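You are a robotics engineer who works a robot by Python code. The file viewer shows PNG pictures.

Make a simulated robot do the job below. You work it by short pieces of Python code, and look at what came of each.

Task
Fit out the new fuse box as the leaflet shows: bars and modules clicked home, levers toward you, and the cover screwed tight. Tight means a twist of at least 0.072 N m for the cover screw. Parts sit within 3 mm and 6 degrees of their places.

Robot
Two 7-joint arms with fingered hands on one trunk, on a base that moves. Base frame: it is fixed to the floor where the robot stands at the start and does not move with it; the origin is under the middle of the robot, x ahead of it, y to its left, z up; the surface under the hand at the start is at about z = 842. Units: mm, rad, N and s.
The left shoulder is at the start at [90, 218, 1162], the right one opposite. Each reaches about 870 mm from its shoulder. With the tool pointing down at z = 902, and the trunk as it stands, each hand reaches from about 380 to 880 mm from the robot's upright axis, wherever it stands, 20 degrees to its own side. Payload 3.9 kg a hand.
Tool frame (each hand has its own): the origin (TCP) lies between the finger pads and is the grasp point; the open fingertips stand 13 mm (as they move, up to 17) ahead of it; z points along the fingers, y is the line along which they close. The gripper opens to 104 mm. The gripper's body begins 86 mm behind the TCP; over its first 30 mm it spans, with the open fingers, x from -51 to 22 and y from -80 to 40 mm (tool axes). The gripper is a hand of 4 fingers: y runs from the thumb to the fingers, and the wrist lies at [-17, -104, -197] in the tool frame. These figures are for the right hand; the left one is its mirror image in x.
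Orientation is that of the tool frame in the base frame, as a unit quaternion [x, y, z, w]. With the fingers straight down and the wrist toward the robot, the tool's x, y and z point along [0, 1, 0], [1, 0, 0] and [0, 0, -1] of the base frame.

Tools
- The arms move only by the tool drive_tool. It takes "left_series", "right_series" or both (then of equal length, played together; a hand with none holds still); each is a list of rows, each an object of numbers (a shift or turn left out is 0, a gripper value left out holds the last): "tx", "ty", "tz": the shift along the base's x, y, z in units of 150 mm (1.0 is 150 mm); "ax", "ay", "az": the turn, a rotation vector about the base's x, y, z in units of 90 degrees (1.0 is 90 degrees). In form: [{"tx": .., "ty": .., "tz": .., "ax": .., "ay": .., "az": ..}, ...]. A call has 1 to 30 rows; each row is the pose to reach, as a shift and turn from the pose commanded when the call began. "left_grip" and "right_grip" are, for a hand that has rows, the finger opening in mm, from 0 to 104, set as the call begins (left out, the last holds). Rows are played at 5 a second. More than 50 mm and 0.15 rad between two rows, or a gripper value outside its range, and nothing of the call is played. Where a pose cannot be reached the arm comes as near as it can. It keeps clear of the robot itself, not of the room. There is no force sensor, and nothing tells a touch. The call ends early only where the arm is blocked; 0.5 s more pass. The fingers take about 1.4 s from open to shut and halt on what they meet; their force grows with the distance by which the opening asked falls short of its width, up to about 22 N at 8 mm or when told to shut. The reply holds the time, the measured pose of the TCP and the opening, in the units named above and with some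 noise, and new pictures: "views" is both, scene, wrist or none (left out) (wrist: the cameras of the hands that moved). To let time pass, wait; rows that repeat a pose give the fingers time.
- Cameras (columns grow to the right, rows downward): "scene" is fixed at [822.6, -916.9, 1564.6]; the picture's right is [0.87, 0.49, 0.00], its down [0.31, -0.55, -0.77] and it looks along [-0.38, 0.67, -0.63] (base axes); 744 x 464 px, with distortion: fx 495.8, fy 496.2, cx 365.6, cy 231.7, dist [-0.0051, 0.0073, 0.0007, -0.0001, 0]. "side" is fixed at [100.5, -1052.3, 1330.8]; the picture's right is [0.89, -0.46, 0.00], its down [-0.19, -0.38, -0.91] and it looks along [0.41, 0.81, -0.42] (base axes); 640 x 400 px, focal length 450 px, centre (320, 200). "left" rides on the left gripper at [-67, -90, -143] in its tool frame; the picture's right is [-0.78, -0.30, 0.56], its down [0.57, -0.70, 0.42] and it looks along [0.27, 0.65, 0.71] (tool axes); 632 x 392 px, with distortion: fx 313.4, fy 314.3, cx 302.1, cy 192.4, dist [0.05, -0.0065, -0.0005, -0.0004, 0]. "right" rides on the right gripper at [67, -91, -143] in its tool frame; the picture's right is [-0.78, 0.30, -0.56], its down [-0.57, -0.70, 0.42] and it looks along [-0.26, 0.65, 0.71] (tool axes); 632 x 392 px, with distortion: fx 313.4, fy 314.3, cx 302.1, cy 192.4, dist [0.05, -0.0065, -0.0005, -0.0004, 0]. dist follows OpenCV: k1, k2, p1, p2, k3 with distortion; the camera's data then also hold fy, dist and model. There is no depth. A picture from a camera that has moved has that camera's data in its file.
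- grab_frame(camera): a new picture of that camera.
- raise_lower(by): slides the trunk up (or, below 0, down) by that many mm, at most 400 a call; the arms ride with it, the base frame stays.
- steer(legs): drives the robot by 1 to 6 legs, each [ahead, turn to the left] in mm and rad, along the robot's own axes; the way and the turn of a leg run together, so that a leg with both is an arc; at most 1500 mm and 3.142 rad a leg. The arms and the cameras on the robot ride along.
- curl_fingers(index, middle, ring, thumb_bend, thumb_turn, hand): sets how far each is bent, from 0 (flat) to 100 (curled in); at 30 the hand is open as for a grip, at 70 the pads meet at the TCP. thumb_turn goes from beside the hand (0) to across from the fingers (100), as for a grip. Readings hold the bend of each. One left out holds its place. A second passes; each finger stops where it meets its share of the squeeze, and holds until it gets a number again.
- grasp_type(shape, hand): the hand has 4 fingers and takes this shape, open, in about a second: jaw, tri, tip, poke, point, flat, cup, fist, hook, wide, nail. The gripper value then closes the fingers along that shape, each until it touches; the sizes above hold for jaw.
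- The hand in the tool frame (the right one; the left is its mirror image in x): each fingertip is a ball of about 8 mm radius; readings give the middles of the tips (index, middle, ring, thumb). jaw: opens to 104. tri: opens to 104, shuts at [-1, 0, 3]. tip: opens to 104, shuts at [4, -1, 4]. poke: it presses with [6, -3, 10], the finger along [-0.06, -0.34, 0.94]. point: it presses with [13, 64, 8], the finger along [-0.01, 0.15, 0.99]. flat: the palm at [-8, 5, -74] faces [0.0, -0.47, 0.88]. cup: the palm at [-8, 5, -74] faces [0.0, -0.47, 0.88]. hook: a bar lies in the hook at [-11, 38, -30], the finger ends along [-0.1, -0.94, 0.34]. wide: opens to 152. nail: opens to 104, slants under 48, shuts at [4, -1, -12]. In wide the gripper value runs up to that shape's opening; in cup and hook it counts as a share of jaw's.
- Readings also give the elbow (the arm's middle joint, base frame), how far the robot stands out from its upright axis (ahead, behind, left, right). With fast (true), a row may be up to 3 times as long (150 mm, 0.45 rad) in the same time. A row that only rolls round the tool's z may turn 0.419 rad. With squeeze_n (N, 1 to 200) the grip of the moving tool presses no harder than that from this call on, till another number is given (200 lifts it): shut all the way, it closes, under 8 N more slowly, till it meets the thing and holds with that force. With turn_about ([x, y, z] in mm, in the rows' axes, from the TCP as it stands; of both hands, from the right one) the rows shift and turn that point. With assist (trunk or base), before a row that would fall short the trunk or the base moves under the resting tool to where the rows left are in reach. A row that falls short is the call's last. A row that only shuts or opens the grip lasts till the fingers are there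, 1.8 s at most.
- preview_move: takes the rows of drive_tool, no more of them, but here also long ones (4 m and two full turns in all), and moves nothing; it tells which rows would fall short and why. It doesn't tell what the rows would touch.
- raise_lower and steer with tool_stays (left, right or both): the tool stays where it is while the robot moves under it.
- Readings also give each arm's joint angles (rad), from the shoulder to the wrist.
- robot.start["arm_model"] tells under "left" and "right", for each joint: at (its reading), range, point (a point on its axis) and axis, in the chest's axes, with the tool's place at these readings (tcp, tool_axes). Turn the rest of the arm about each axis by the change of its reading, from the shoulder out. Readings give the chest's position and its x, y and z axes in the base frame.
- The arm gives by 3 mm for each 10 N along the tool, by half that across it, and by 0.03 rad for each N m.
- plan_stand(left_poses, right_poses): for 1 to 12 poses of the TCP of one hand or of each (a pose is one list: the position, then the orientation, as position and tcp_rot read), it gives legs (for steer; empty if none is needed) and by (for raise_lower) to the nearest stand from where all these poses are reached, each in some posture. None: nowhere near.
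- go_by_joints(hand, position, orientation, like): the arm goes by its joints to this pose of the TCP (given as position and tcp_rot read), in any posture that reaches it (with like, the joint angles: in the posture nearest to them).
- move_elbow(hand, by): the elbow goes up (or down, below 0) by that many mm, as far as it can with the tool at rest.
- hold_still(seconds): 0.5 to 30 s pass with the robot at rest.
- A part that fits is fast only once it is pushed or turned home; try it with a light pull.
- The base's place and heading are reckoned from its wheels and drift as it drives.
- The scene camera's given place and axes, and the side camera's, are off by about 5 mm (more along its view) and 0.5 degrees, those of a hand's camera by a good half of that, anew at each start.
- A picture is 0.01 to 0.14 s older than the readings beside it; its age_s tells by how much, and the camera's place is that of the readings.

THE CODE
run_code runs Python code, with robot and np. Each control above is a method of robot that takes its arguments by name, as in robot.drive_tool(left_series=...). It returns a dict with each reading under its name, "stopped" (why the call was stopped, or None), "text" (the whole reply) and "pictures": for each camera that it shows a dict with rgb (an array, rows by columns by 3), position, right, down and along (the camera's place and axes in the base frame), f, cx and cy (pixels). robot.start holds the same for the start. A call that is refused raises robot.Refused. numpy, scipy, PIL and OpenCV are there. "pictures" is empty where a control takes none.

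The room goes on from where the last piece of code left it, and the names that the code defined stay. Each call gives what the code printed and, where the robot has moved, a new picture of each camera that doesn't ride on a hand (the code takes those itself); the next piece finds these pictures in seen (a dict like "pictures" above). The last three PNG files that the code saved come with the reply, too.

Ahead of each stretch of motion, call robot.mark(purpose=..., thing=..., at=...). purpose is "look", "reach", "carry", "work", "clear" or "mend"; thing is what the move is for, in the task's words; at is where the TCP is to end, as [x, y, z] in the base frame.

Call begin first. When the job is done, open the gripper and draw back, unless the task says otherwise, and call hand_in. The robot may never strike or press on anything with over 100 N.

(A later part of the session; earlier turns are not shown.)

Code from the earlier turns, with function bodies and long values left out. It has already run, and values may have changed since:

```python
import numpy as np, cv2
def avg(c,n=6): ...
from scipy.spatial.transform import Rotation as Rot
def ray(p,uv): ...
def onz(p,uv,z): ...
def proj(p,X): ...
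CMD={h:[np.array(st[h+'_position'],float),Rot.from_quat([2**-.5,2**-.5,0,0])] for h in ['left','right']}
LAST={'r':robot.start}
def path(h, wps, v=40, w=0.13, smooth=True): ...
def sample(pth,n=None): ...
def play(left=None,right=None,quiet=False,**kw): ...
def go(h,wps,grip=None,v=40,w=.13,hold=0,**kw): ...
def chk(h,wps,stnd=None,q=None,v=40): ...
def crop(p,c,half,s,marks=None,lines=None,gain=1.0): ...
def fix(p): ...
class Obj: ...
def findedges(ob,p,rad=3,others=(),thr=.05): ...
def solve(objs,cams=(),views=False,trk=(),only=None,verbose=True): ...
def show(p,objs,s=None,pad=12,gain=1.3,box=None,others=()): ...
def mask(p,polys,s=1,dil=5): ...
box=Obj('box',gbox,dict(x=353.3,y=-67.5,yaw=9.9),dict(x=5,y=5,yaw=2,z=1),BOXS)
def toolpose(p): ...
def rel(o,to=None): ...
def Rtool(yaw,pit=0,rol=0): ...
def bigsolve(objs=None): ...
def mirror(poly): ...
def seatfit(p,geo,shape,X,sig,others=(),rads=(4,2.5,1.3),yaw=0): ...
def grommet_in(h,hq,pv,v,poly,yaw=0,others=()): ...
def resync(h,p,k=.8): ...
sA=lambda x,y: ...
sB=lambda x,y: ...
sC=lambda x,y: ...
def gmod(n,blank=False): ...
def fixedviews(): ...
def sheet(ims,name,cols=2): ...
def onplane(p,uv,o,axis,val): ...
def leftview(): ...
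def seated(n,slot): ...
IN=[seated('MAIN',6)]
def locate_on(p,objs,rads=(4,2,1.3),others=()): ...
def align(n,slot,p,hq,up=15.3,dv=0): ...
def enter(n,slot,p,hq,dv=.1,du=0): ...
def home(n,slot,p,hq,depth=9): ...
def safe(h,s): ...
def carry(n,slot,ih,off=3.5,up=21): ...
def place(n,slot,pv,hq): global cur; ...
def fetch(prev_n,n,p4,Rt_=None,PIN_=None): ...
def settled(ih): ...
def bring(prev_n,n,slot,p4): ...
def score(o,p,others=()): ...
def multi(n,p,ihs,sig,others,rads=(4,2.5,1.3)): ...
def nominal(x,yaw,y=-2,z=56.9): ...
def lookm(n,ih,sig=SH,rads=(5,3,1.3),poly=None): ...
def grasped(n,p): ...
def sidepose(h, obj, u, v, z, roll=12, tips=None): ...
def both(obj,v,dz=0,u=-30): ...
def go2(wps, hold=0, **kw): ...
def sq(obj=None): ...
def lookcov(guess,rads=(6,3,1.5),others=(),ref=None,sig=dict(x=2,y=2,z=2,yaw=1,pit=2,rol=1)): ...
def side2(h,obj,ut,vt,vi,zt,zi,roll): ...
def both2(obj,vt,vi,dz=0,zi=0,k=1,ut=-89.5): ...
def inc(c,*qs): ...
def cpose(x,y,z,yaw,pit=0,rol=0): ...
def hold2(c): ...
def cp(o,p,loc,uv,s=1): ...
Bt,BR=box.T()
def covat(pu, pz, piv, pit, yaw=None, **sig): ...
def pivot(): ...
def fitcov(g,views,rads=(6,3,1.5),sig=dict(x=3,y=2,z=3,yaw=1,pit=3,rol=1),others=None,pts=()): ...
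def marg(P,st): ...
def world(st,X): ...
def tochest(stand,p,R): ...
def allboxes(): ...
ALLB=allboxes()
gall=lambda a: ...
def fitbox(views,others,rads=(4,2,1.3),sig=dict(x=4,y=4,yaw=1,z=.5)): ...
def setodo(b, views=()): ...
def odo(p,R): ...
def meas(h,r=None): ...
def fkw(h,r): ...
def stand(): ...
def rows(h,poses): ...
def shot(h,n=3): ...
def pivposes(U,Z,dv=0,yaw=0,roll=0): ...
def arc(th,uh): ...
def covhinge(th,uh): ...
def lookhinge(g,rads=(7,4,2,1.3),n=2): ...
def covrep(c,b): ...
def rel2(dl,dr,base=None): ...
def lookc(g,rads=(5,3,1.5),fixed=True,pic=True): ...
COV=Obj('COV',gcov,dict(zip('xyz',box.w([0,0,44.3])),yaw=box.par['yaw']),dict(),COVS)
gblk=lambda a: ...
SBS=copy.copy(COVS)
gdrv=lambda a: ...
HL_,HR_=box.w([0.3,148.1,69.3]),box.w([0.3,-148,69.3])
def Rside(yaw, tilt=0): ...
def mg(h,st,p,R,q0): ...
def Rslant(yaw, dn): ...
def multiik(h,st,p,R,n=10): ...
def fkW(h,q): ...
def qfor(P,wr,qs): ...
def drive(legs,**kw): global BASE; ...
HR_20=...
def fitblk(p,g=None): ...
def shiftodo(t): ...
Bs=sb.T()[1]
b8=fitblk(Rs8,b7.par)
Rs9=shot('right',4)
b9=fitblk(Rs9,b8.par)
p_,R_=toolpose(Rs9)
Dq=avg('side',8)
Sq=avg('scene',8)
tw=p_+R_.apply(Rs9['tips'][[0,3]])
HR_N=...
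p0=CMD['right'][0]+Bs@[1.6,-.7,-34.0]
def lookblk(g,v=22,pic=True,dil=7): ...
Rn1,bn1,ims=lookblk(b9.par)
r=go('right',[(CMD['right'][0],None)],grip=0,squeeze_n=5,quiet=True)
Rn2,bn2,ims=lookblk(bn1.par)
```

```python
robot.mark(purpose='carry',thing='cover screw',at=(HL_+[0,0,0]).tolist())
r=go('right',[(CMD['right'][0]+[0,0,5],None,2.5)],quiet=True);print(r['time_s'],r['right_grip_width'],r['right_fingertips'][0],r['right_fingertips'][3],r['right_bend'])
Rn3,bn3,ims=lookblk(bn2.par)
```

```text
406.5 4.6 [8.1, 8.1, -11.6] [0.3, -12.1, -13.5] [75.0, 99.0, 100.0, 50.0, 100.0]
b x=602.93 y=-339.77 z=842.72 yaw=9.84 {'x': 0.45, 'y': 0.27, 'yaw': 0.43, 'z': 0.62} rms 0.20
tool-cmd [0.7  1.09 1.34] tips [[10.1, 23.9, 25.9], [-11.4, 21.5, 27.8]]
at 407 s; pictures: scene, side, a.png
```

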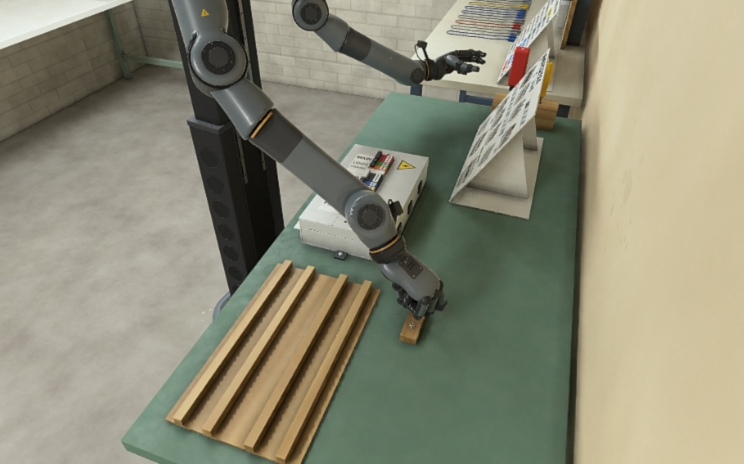

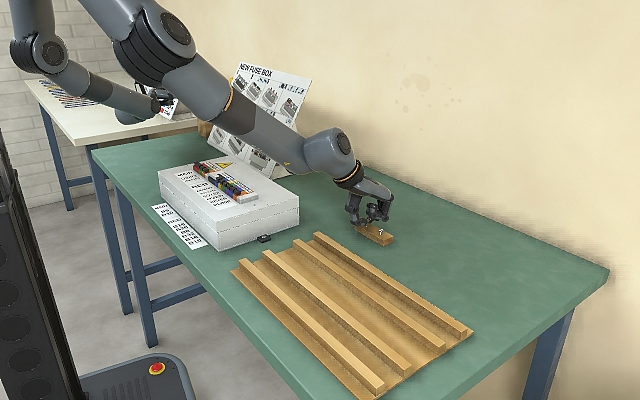

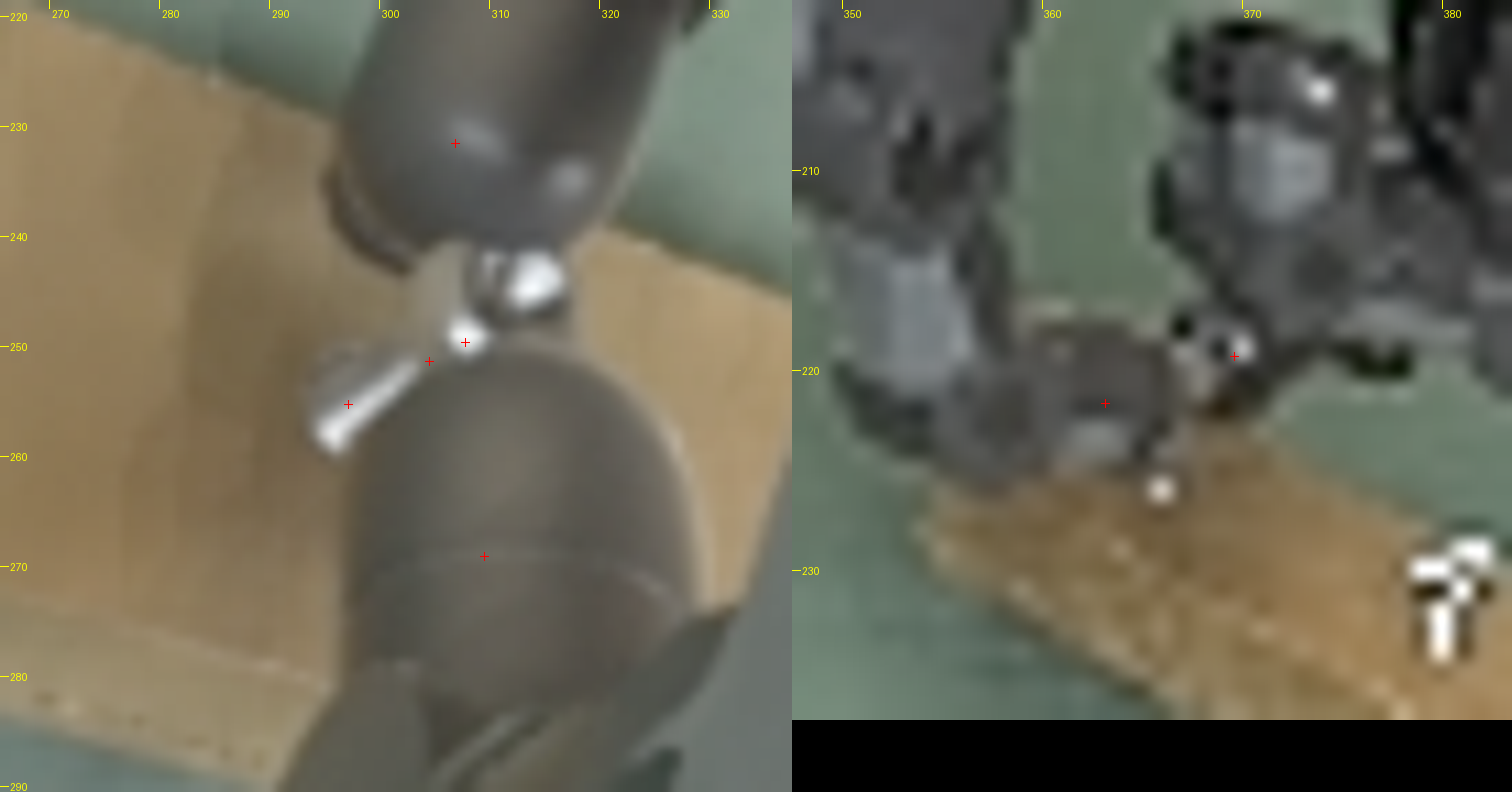

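```python
hd=onplane(Rn3,(312.3,244.8),bn3,2,30.5);print('head in block',hd)
p_,R_=toolpose(Rn3);HD=R_.inv().apply(bn3.w(hd)-p_);SH_=R_.inv().apply(bn3.w([0,22,14.9])-p_);print('head, shank in tool',HD,SH_)
RL_=Rtool(13);ph=HL_+[0,0,24]-RL_.apply([4.3,-1.2,4]);p0=CMD['right'][0]
w=[(p0+[0,0,16],None,8),(p0+[-6,6,48],None,18),(np.array([520,-220,955.]),Rtool(-1),36),(np.array([405,-20,966.]),Rtool(9),40),(ph+[14,-6,22],RL_,30),(ph,RL_,11)]
s=sample(path('right',w));chk('right',w);safe('right',s);print(len(s),ph)
robot.mark(purpose='carry',thing='cover screw',at=(ph-[0,0,28]).tolist())
r=play(right=s);print(r['right_fingertips'])
Rn4=shot('right',4);mask(Rn4,[HR_N],2,7)
sheet([show(Rn4,[COV]+IN[:4],s=3,box=(130,130,430,392)),crop(fix(Rn4),(296,258),(30,30),14,gain=1.4,marks=[HL_])],'a.png')
```

```text
head in block [ 0.92 22.71 30.5 ]
head, shank in tool [  4.63  -0.5  -16.22] [ 3.67 -1.19 -0.62]
right min margin 0.63 q [ 0.    0.23 -1.22  1.6  -0.53 -1.08  1.21] elbow [  68. -265. 1195.]
20 [330.07  72.88 939.96]
right pos [330.48  74.37 941.3 ] err [0.4  1.49 1.34] roterr deg [ 0.3   0.2  -0.36] grip 4.5 q [ 0.01  0.24 -1.23  1.61 -0.52 -1.09  1.22] elbow [  74.1 -263.9 1192.7]
t 411.1 stopped None
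[[8.1, 8.1, -11.6], [-10.2, -2.7, -55.1], [-30.1, -5.6, -62.0], [0.3, -12.1, -13.5]]
at 411 s; pictures: scene, side, a.png
```

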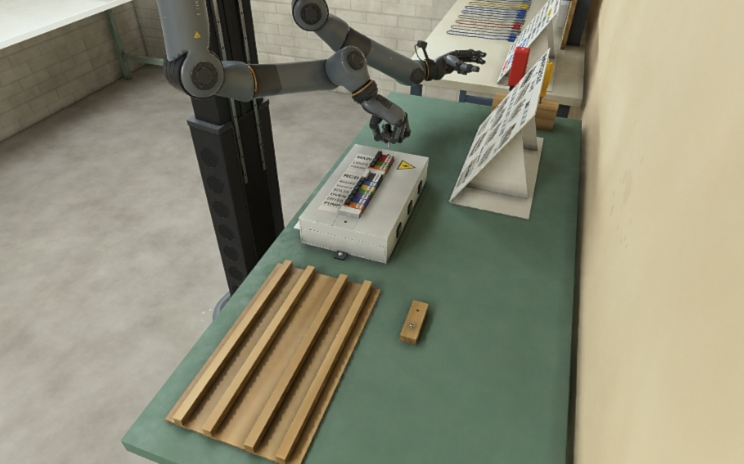

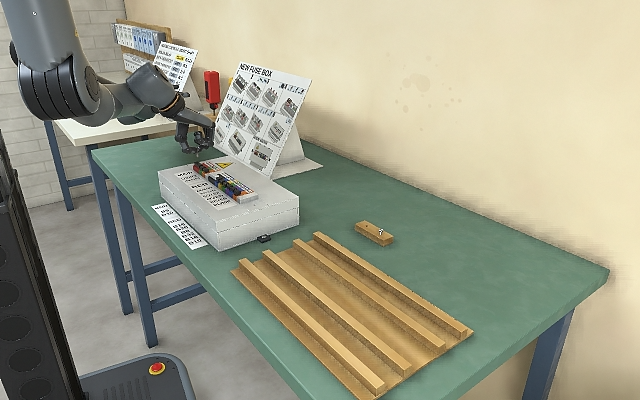

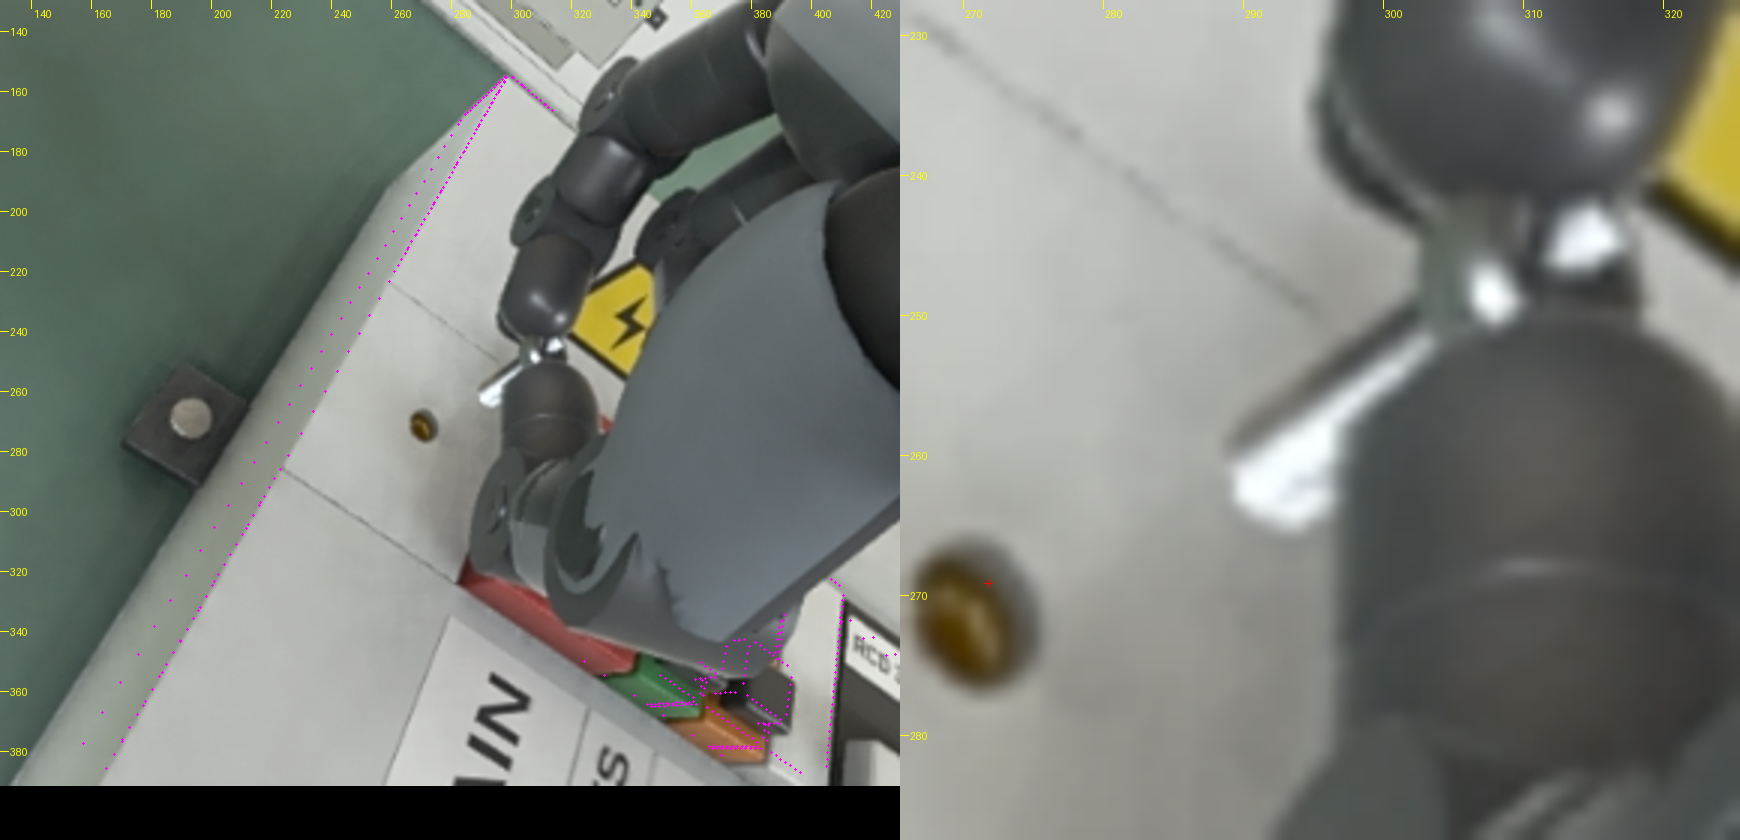

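```python
def toolray(p,uv):
    o,d=ray(fix(p),uv);p_,R_=toolpose(p);return R_.inv().apply(o-p_),R_.inv().apply(d)
def onaxis(p,uv,A,Bp):
    o,d=toolray(p,uv);a=(Bp-A)/np.linalg.norm(Bp-A);x=np.linalg.lstsq(np.c_[a,-d],o-A,rcond=None)[0];return A+a*x[0],o+d*x[1],x[0]
print(onaxis(Rn4,(292.5,261.3),HD,SH_));print(onaxis(Rn4,(292.5,261.3),HD,HD+[0,0,1]))
def fitall(p,sig=dict(x=4,y=4,yaw=.5,z=1)):
    global ALLC
    ALLC=[tuple(b.ravel()) for b in box.boxes()[1:9]]+[tuple((b+np.array([0,0,44.3])[:,None]).ravel()) for b in COV.boxes()]+ALLB[len(box.boxes()):]
    b=Obj('bc',lambda a:ALLC,{k:box.par[k] for k in('x','y','z','yaw')},dict(sig),None)
    for rad in(5,2.5,1.3): findedges(b,p,rad,[]);rr=solve([b],verbose=False)
    print(b,b.sd,'rms %.2f'%np.sqrt(np.mean(rr.fun**2)));return b
bc=fitall(Rn4);print('hole',onplane(Rn4,(270.8,271.3),bc,2,69.2),'world',onz(fix(Rn4),(270.8,271.3),911.9),HL_)
p_,R_=toolpose(Rn4);tipT=onaxis(Rn4,(292.5,261.3),HD,SH_)[1]
toW=lambda X:box.w(bc.loc(p_+R_.apply(X)))
Sq,Dq=avg('scene',10),avg('side',10);Sq['hand']='scene';Dq['hand']='side'
mk=[toW(HD),toW(tipT),HL_];print(box.loc(np.array(mk)))
sheet([crop(fix(q),proj(fix(q),mk[1])[0],(14,14),28,gain=1.2,marks=mk) for q in(Sq,Dq)]+[show(Rn4,[bc],s=3,box=(130,130,430,392))],'a.png')
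```

```text
(array([ 3.26, -1.48,  6.07]), array([ 2.13, -2.17,  5.97]), np.float64(22.35367763471274))
(array([ 4.63, -0.5 ,  5.74]), array([ 2.23, -2.31,  5.74]), np.float64(21.95795056954367))
bc x=350.80 y=-69.37 z=843.50 yaw=10.06 {'x': 0.1, 'y': 0.05, 'yaw': 0.04, 'z': 0.12} rms 0.38
hole [  1.02 148.19  69.2 ] world [326.4   76.52 911.9 ] [327.94  76.8  911.96]
[[  3.75 149.17 113.94]
 [  2.13 146.69  91.74]
 [  0.3  148.1   69.3 ]]
at 411 s; pictures: a.png
```

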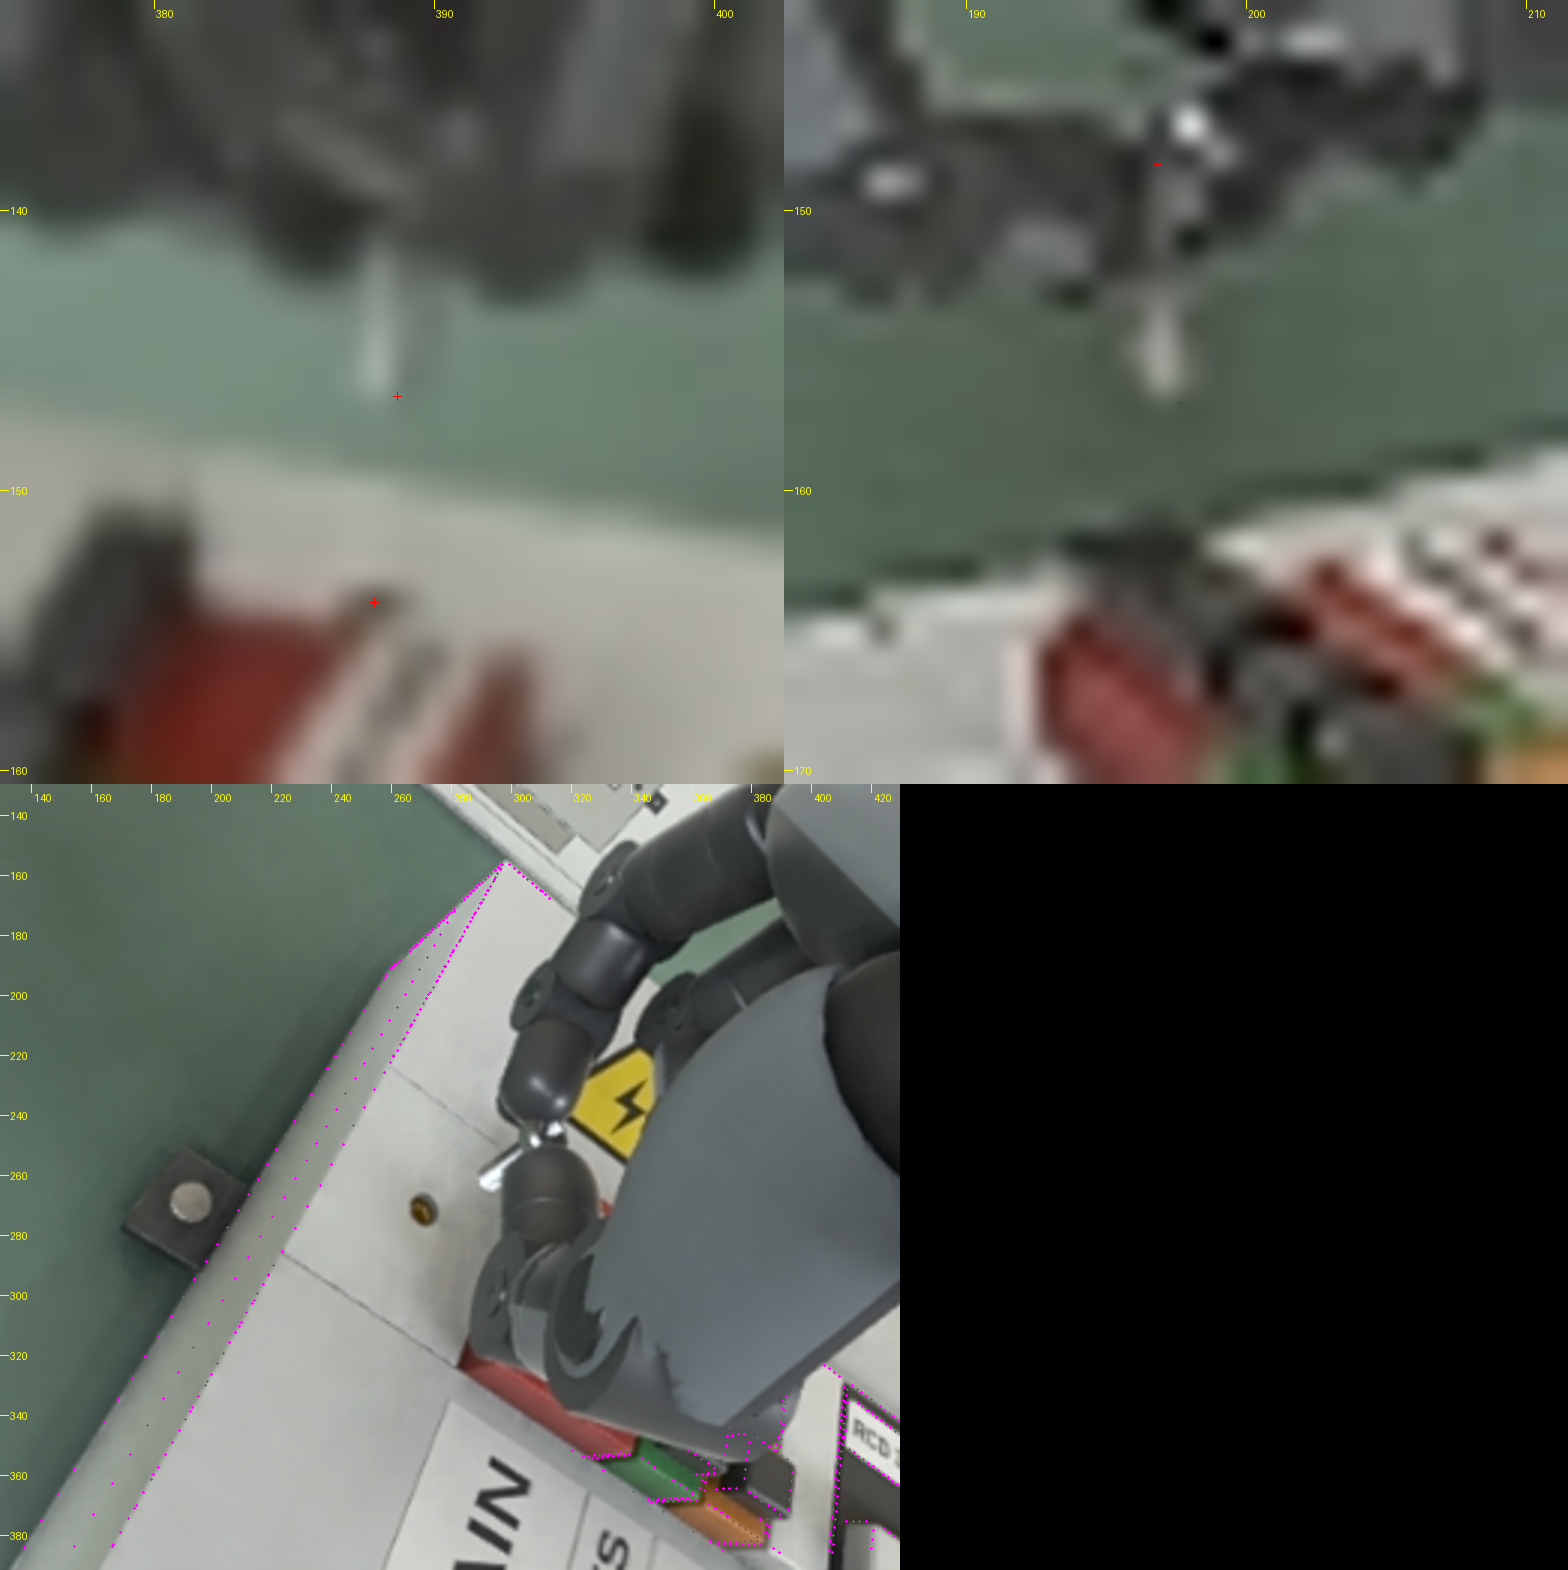

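```python
def tiponray(p,uv,HD,L=23.0):
    o,d=toolray(p,uv);b=(o-HD)@d;c=(o-HD)@(o-HD)-L*L;t=-b+np.sqrt(b*b-c);return o+d*t
TP=tiponray(Rn4,(292.5,261.3),HD,22.7);print(TP)
def screwpose(X,TP,HD,Rnow,k=1):
    a=Rnow.apply(TP-HD);a/=np.linalg.norm(a);rv_=np.cross(a,[0,0,-1]);R=Rot.from_rotvec(rv_*k)*Rnow;return np.array(X)-R.apply(TP),R
p_,R_=toolpose(Rn4);hole=bc.w([.8,148.15,69.2]);eP=p_-CMD['right'][0];eR=R_*CMD['right'][1].inv()
pt,Rt_s=screwpose(hole+[0,0,3],TP,HD,R_,.9);print(pt,np.degrees((Rt_s*R_.inv()).as_rotvec()))
r=go('right',[(pt-eP+[0,0,4],eR.inv()*Rt_s,6,.04),(pt-eP,eR.inv()*Rt_s,2.5)],quiet=True)
Rn5=shot('right',4);mask(Rn5,[HR_N],2,7);bc=fitall(Rn5);p_,R_=toolpose(Rn5);print('tip in box',bc.loc(p_+R_.apply(TP)),'head',bc.loc(p_+R_.apply(HD)),Rn5['tips'][[0,3]])
sheet([crop(fix(Rn5),(298,256),(24,24),18,gain=1.3,marks=[p_+R_.apply(TP),p_+R_.apply(HD),bc.w([.8,148.15,69.2])])],'a.png')
```

```text
[ 1.99 -1.99  6.28]
[327.88  74.42 921.84] [ 6.41 -2.15  0.  ]
bc x=351.03 y=-68.86 z=843.15 yaw=10.10 {'x': 0.1, 'y': 0.05, 'yaw': 0.04, 'z': 0.09} rms 0.41
tip in box [  0.6  147.3   71.86] head [  0.74 147.63  94.56] [[  8.1   8.3 -10.4]
 [ -0.1 -11.7 -12.8]]
at 412 s; pictures: scene, side, a.png
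```

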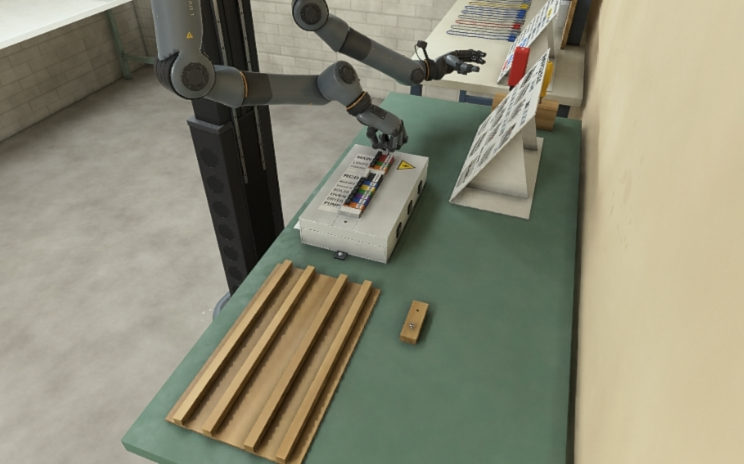

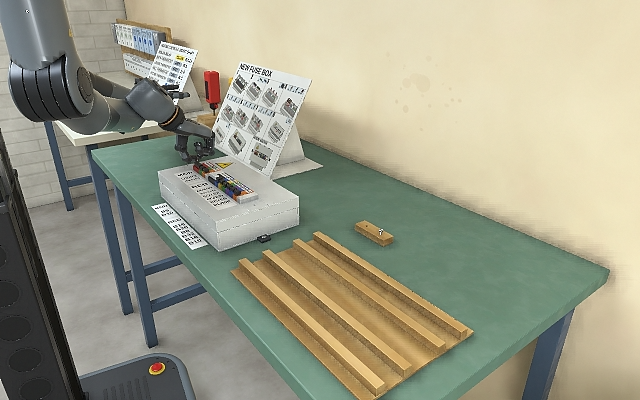

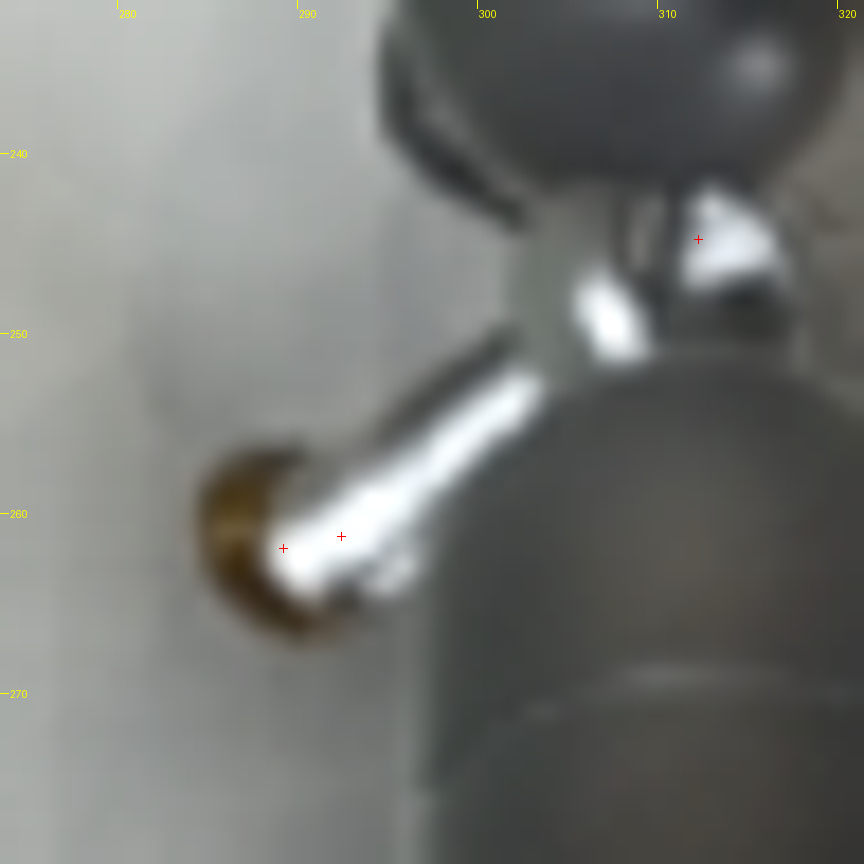

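```python
p0=CMD['right'][0]+BR@[0,.7,0]
r=go('right',[(p0-[0,0,2],None,2),(p0-[0,0,8.5],None,2.2)],quiet=True)
Rn6=shot('right',4);mask(Rn6,[HR_N],2,7);bc=fitall(Rn6);p_,R_=toolpose(Rn6);print('tip in box',bc.loc(p_+R_.apply(TP)),'head',bc.loc(p_+R_.apply(HD)),Rn6['tips'][[0,3]],Rn6['raw'])
sheet([crop(fix(q),(300,253),(24,24),18,gain=1.3,marks=[toolpose(q)[0]+toolpose(q)[1].apply(X) for X in(TP,HD)]) for q in(Rn5,Rn6)],'a.png')
```

```text
bc x=351.10 y=-69.41 z=843.64 yaw=10.11 {'x': 0.1, 'y': 0.05, 'yaw': 0.04, 'z': 0.1} rms 0.40
tip in box [  0.36 148.3   63.23] head [  0.49 148.67  85.92] [[  7.7   7.4 -11.4]
 [ -0.1 -11.7 -12.8]] [[ 0.68 -0.27  1.14]
 [ 0.03 -0.39  1.9 ]
 [-3.76 -0.15  1.67]
 [-0.39  0.28  0.92]]
at 414 s; pictures: scene, side, a.png
```

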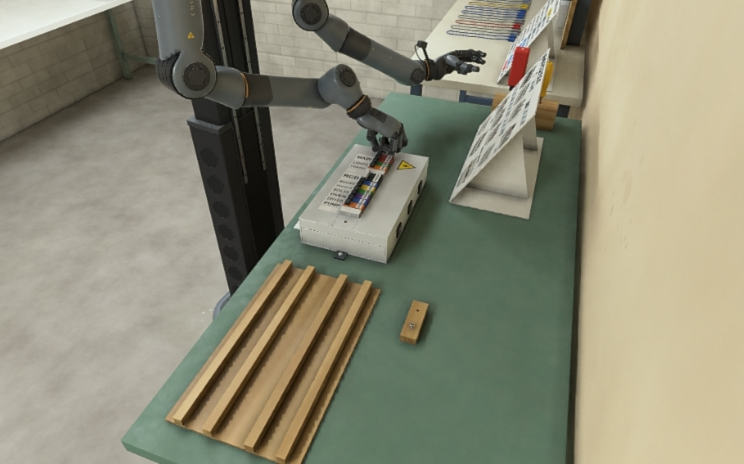

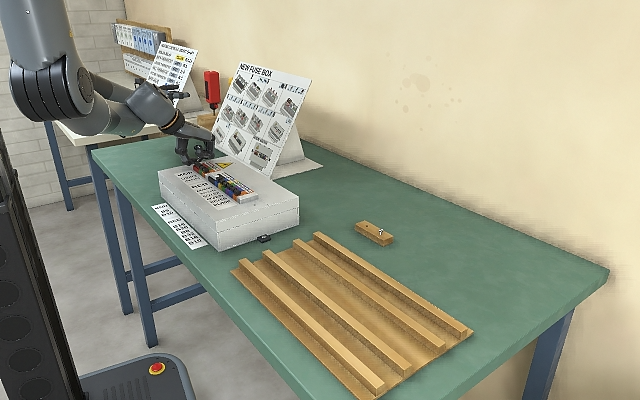

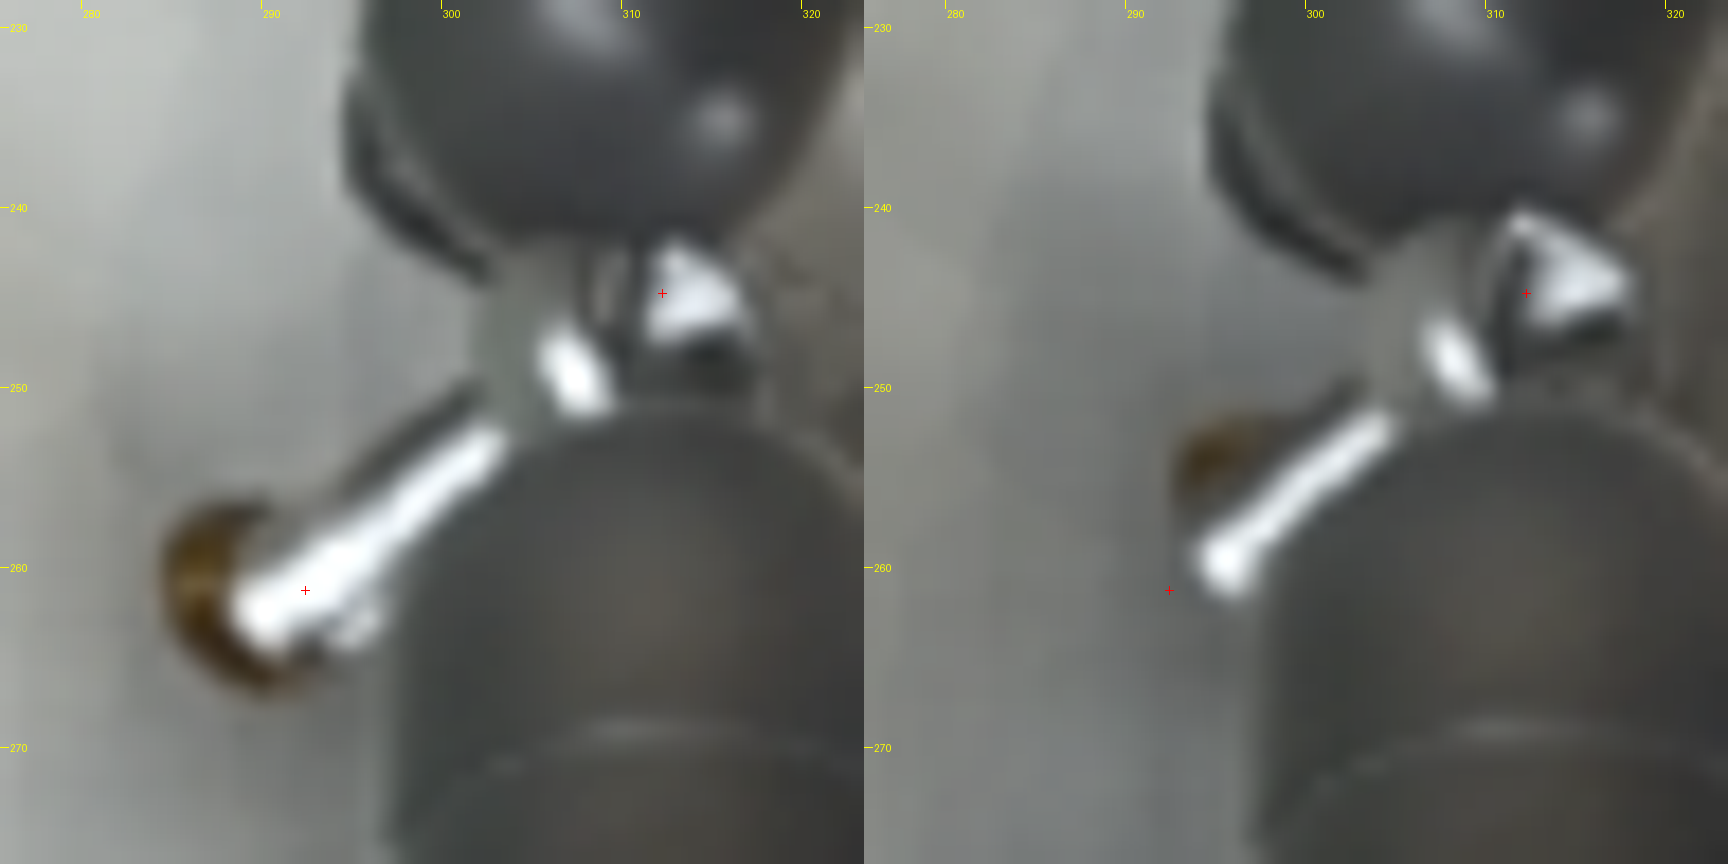

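```python
r=go('right',[(CMD['right'][0]-[0,0,2],None,1.1)],quiet=True)
Rn7=shot('right',4);mask(Rn7,[HR_N],2,7);bc=fitall(Rn7);p_,R_=toolpose(Rn7);print('tip in box',bc.loc(p_+R_.apply(TP)),'head',bc.loc(p_+R_.apply(HD)),Rn7['tips'][[0,3]],Rn7['raw'][3],r['right_grip_width'])
sheet([crop(fix(q),(300,253),(24,24),18,gain=1.3,marks=[toolpose(q)[0]+toolpose(q)[1].apply(X) for X in(TP,HD)]) for q in(Rn6,Rn7)],'a.png')
```

```text
bc x=351.54 y=-69.53 z=843.70 yaw=10.15 {'x': 0.11, 'y': 0.06, 'yaw': 0.05, 'z': 0.1} rms 0.39
tip in box [  0.28 148.36  60.53] head [  0.43 148.72  83.23] [[  7.7   7.4 -11.4]
 [ -0.1 -11.7 -12.8]] [-0.11  0.19  0.28] 4.0
at 414 s; pictures: scene, side, a.png
```

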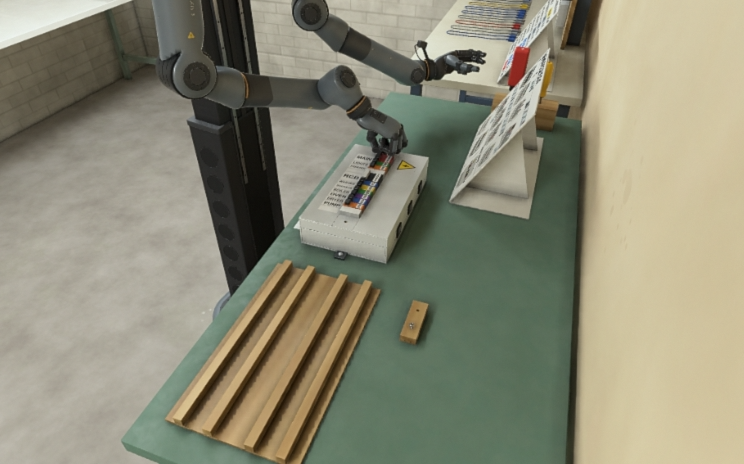

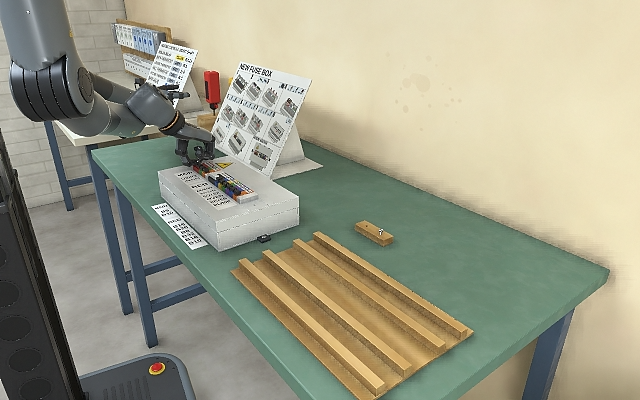

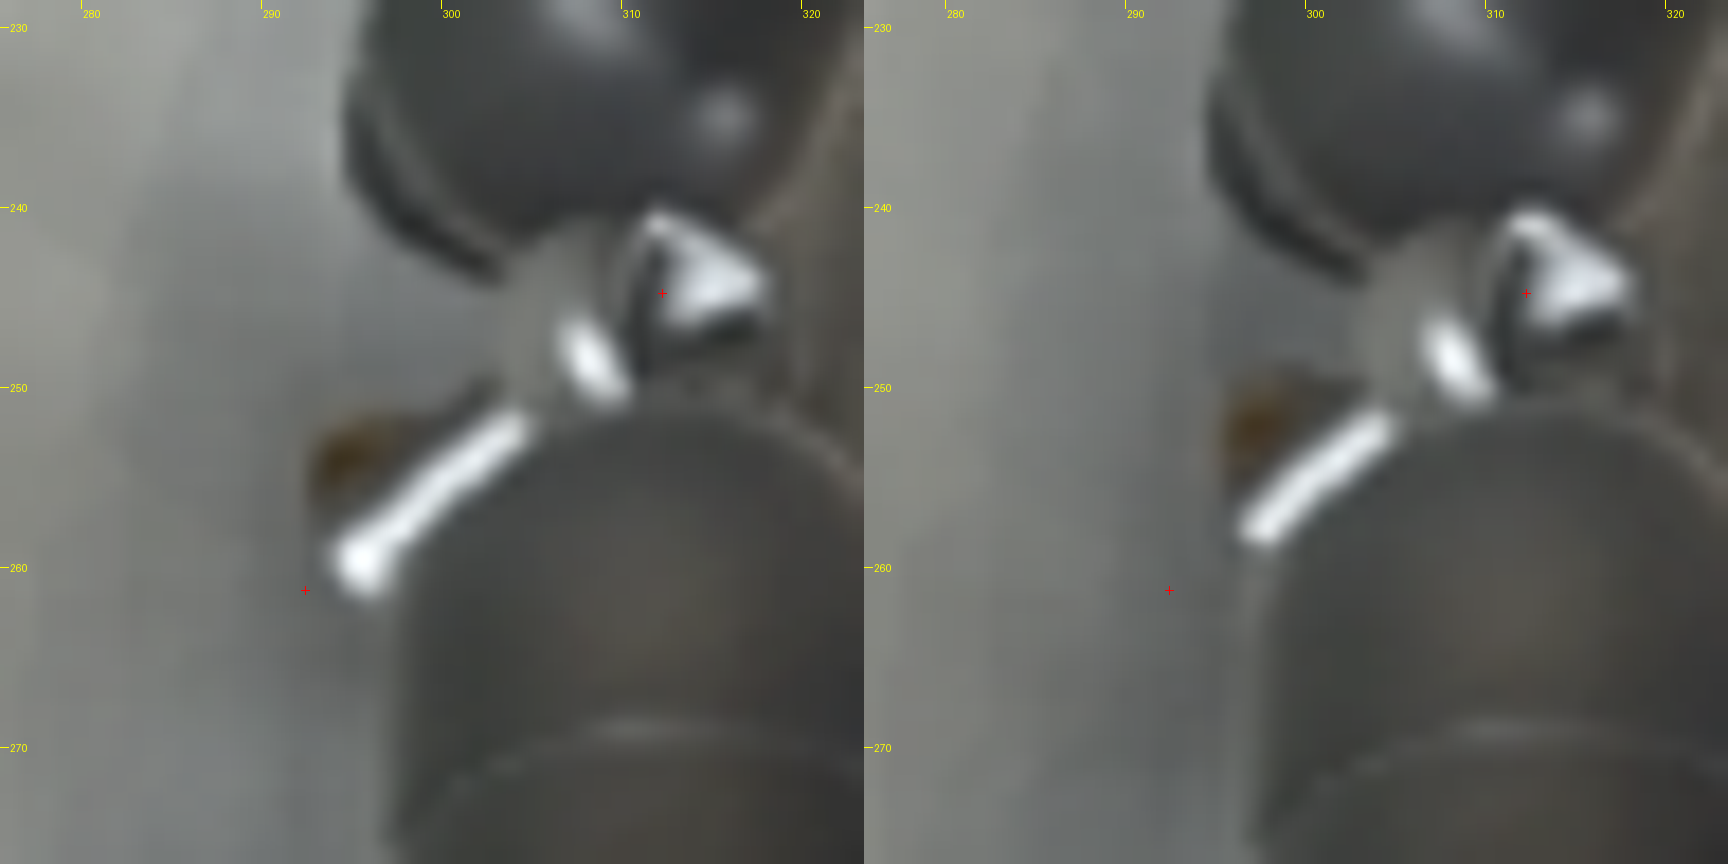

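```python
r=go('right',[(CMD['right'][0]-[0,0,2],None,2)],quiet=True)
robot.mark(purpose='clear',thing='cover screw',at=(CMD['right'][0]+[0,0,26]).tolist())
p0=CMD['right'][0].copy();Rc=CMD['right'][1]
r=play(right=[(p0,Rc)]*3+[(p0+[0,0,z],Rc) for z in(3,9,17,26)],right_grip=16,quiet=True);print(r['right_fingertips'],r['right_grip_width'])
Rn8=shot('right',4);mask(Rn8,[HR_N],2,7);bc=fitall(Rn8)
sheet([crop(fix(Rn8),(285,262),(26,26),18,gain=1.3,marks=[bc.w([.4,148.2,z]) for z in(69.2,72.3,75.3,78.3,81.3,84.3)])],'a.png')
```

```text
[[9.4, 15.0, -10.8], [-11.4, -2.3, -46.3], [-29.6, -7.0, -53.9], [0.4, -16.7, -13.0]] 15.5
bc x=350.99 y=-69.19 z=843.15 yaw=10.13 {'x': 0.1, 'y': 0.05, 'yaw': 0.04, 'z': 0.11} rms 0.40
at 418 s; pictures: scene, side, a.png
```

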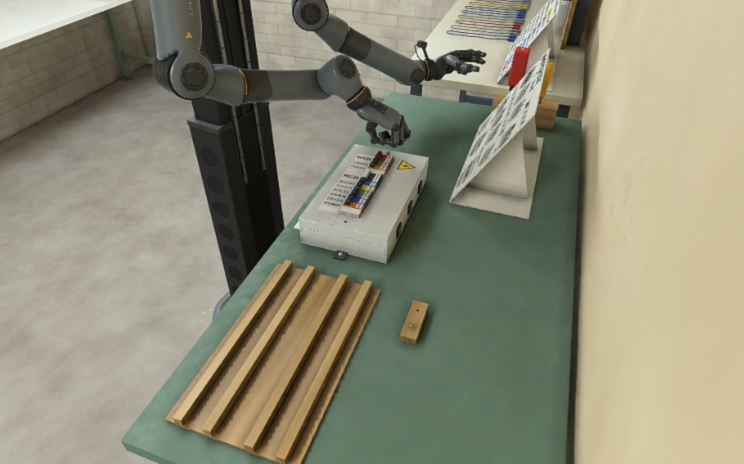

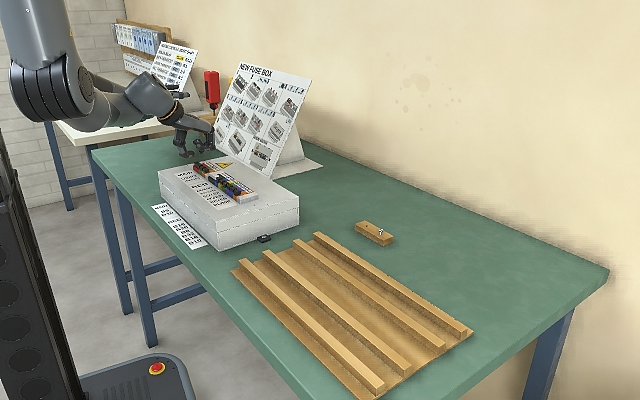

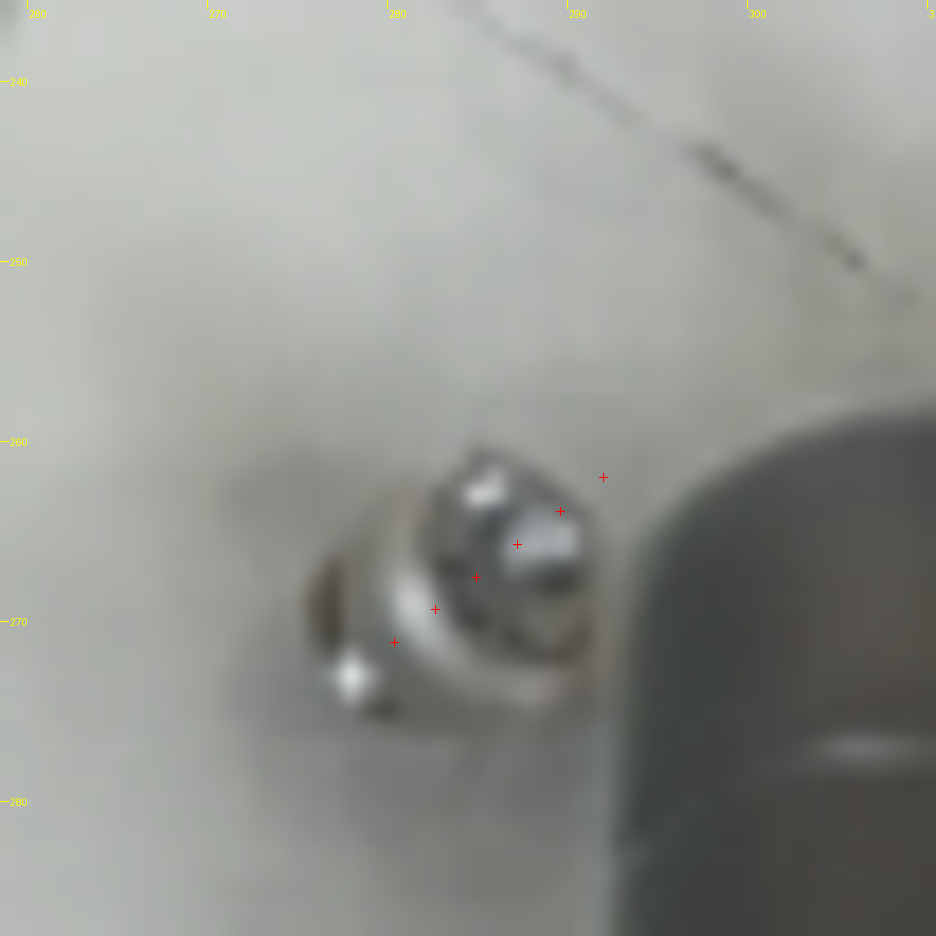

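```python
PN=np.array([4.5,-.8,-12.6]);blk=Obj('b',gblk,dict(x=602.6,y=-339.8,z=842.55,yaw=9.85),dict(),SBS)
RB=Rtool(-5);pg=blk.w([.2,-21.7,22.3])-RB.apply(PN);p0=CMD['right'][0]
w=[(p0+[8,-4,16],None,14),(np.array([410,-20,964.]),Rtool(8),38),(np.array([530,-240,945.]),RB,44),(pg+[-8,16,42],RB,32),(pg+[0,0,14],RB,14),(pg+[0,0,4],RB,5)]
s=sample(path('right',w));safe('right',s);print(len(s),pg)
robot.mark(purpose='reach',thing='cover screw',at=pg.tolist())
r=play(right=s,quiet=True)
Rq1,bq1,ims=lookblk(blk.par,v=-22);sheet(ims+[show(Rq1,[bq1],s=3)],'a.png')
```

```text
19 [ 606.91 -365.7   852.25]
b x=602.92 y=-339.87 z=842.36 yaw=9.90 {'x': 0.25, 'y': 0.07, 'yaw': 0.18, 'z': 0.48} rms 0.26
tool-cmd [0.38 0.62 0.15] tips [[17.0, -20.4, 24.8], [-16.0, -20.9, 27.1]]
at 423 s; pictures: scene, side, a.png
```

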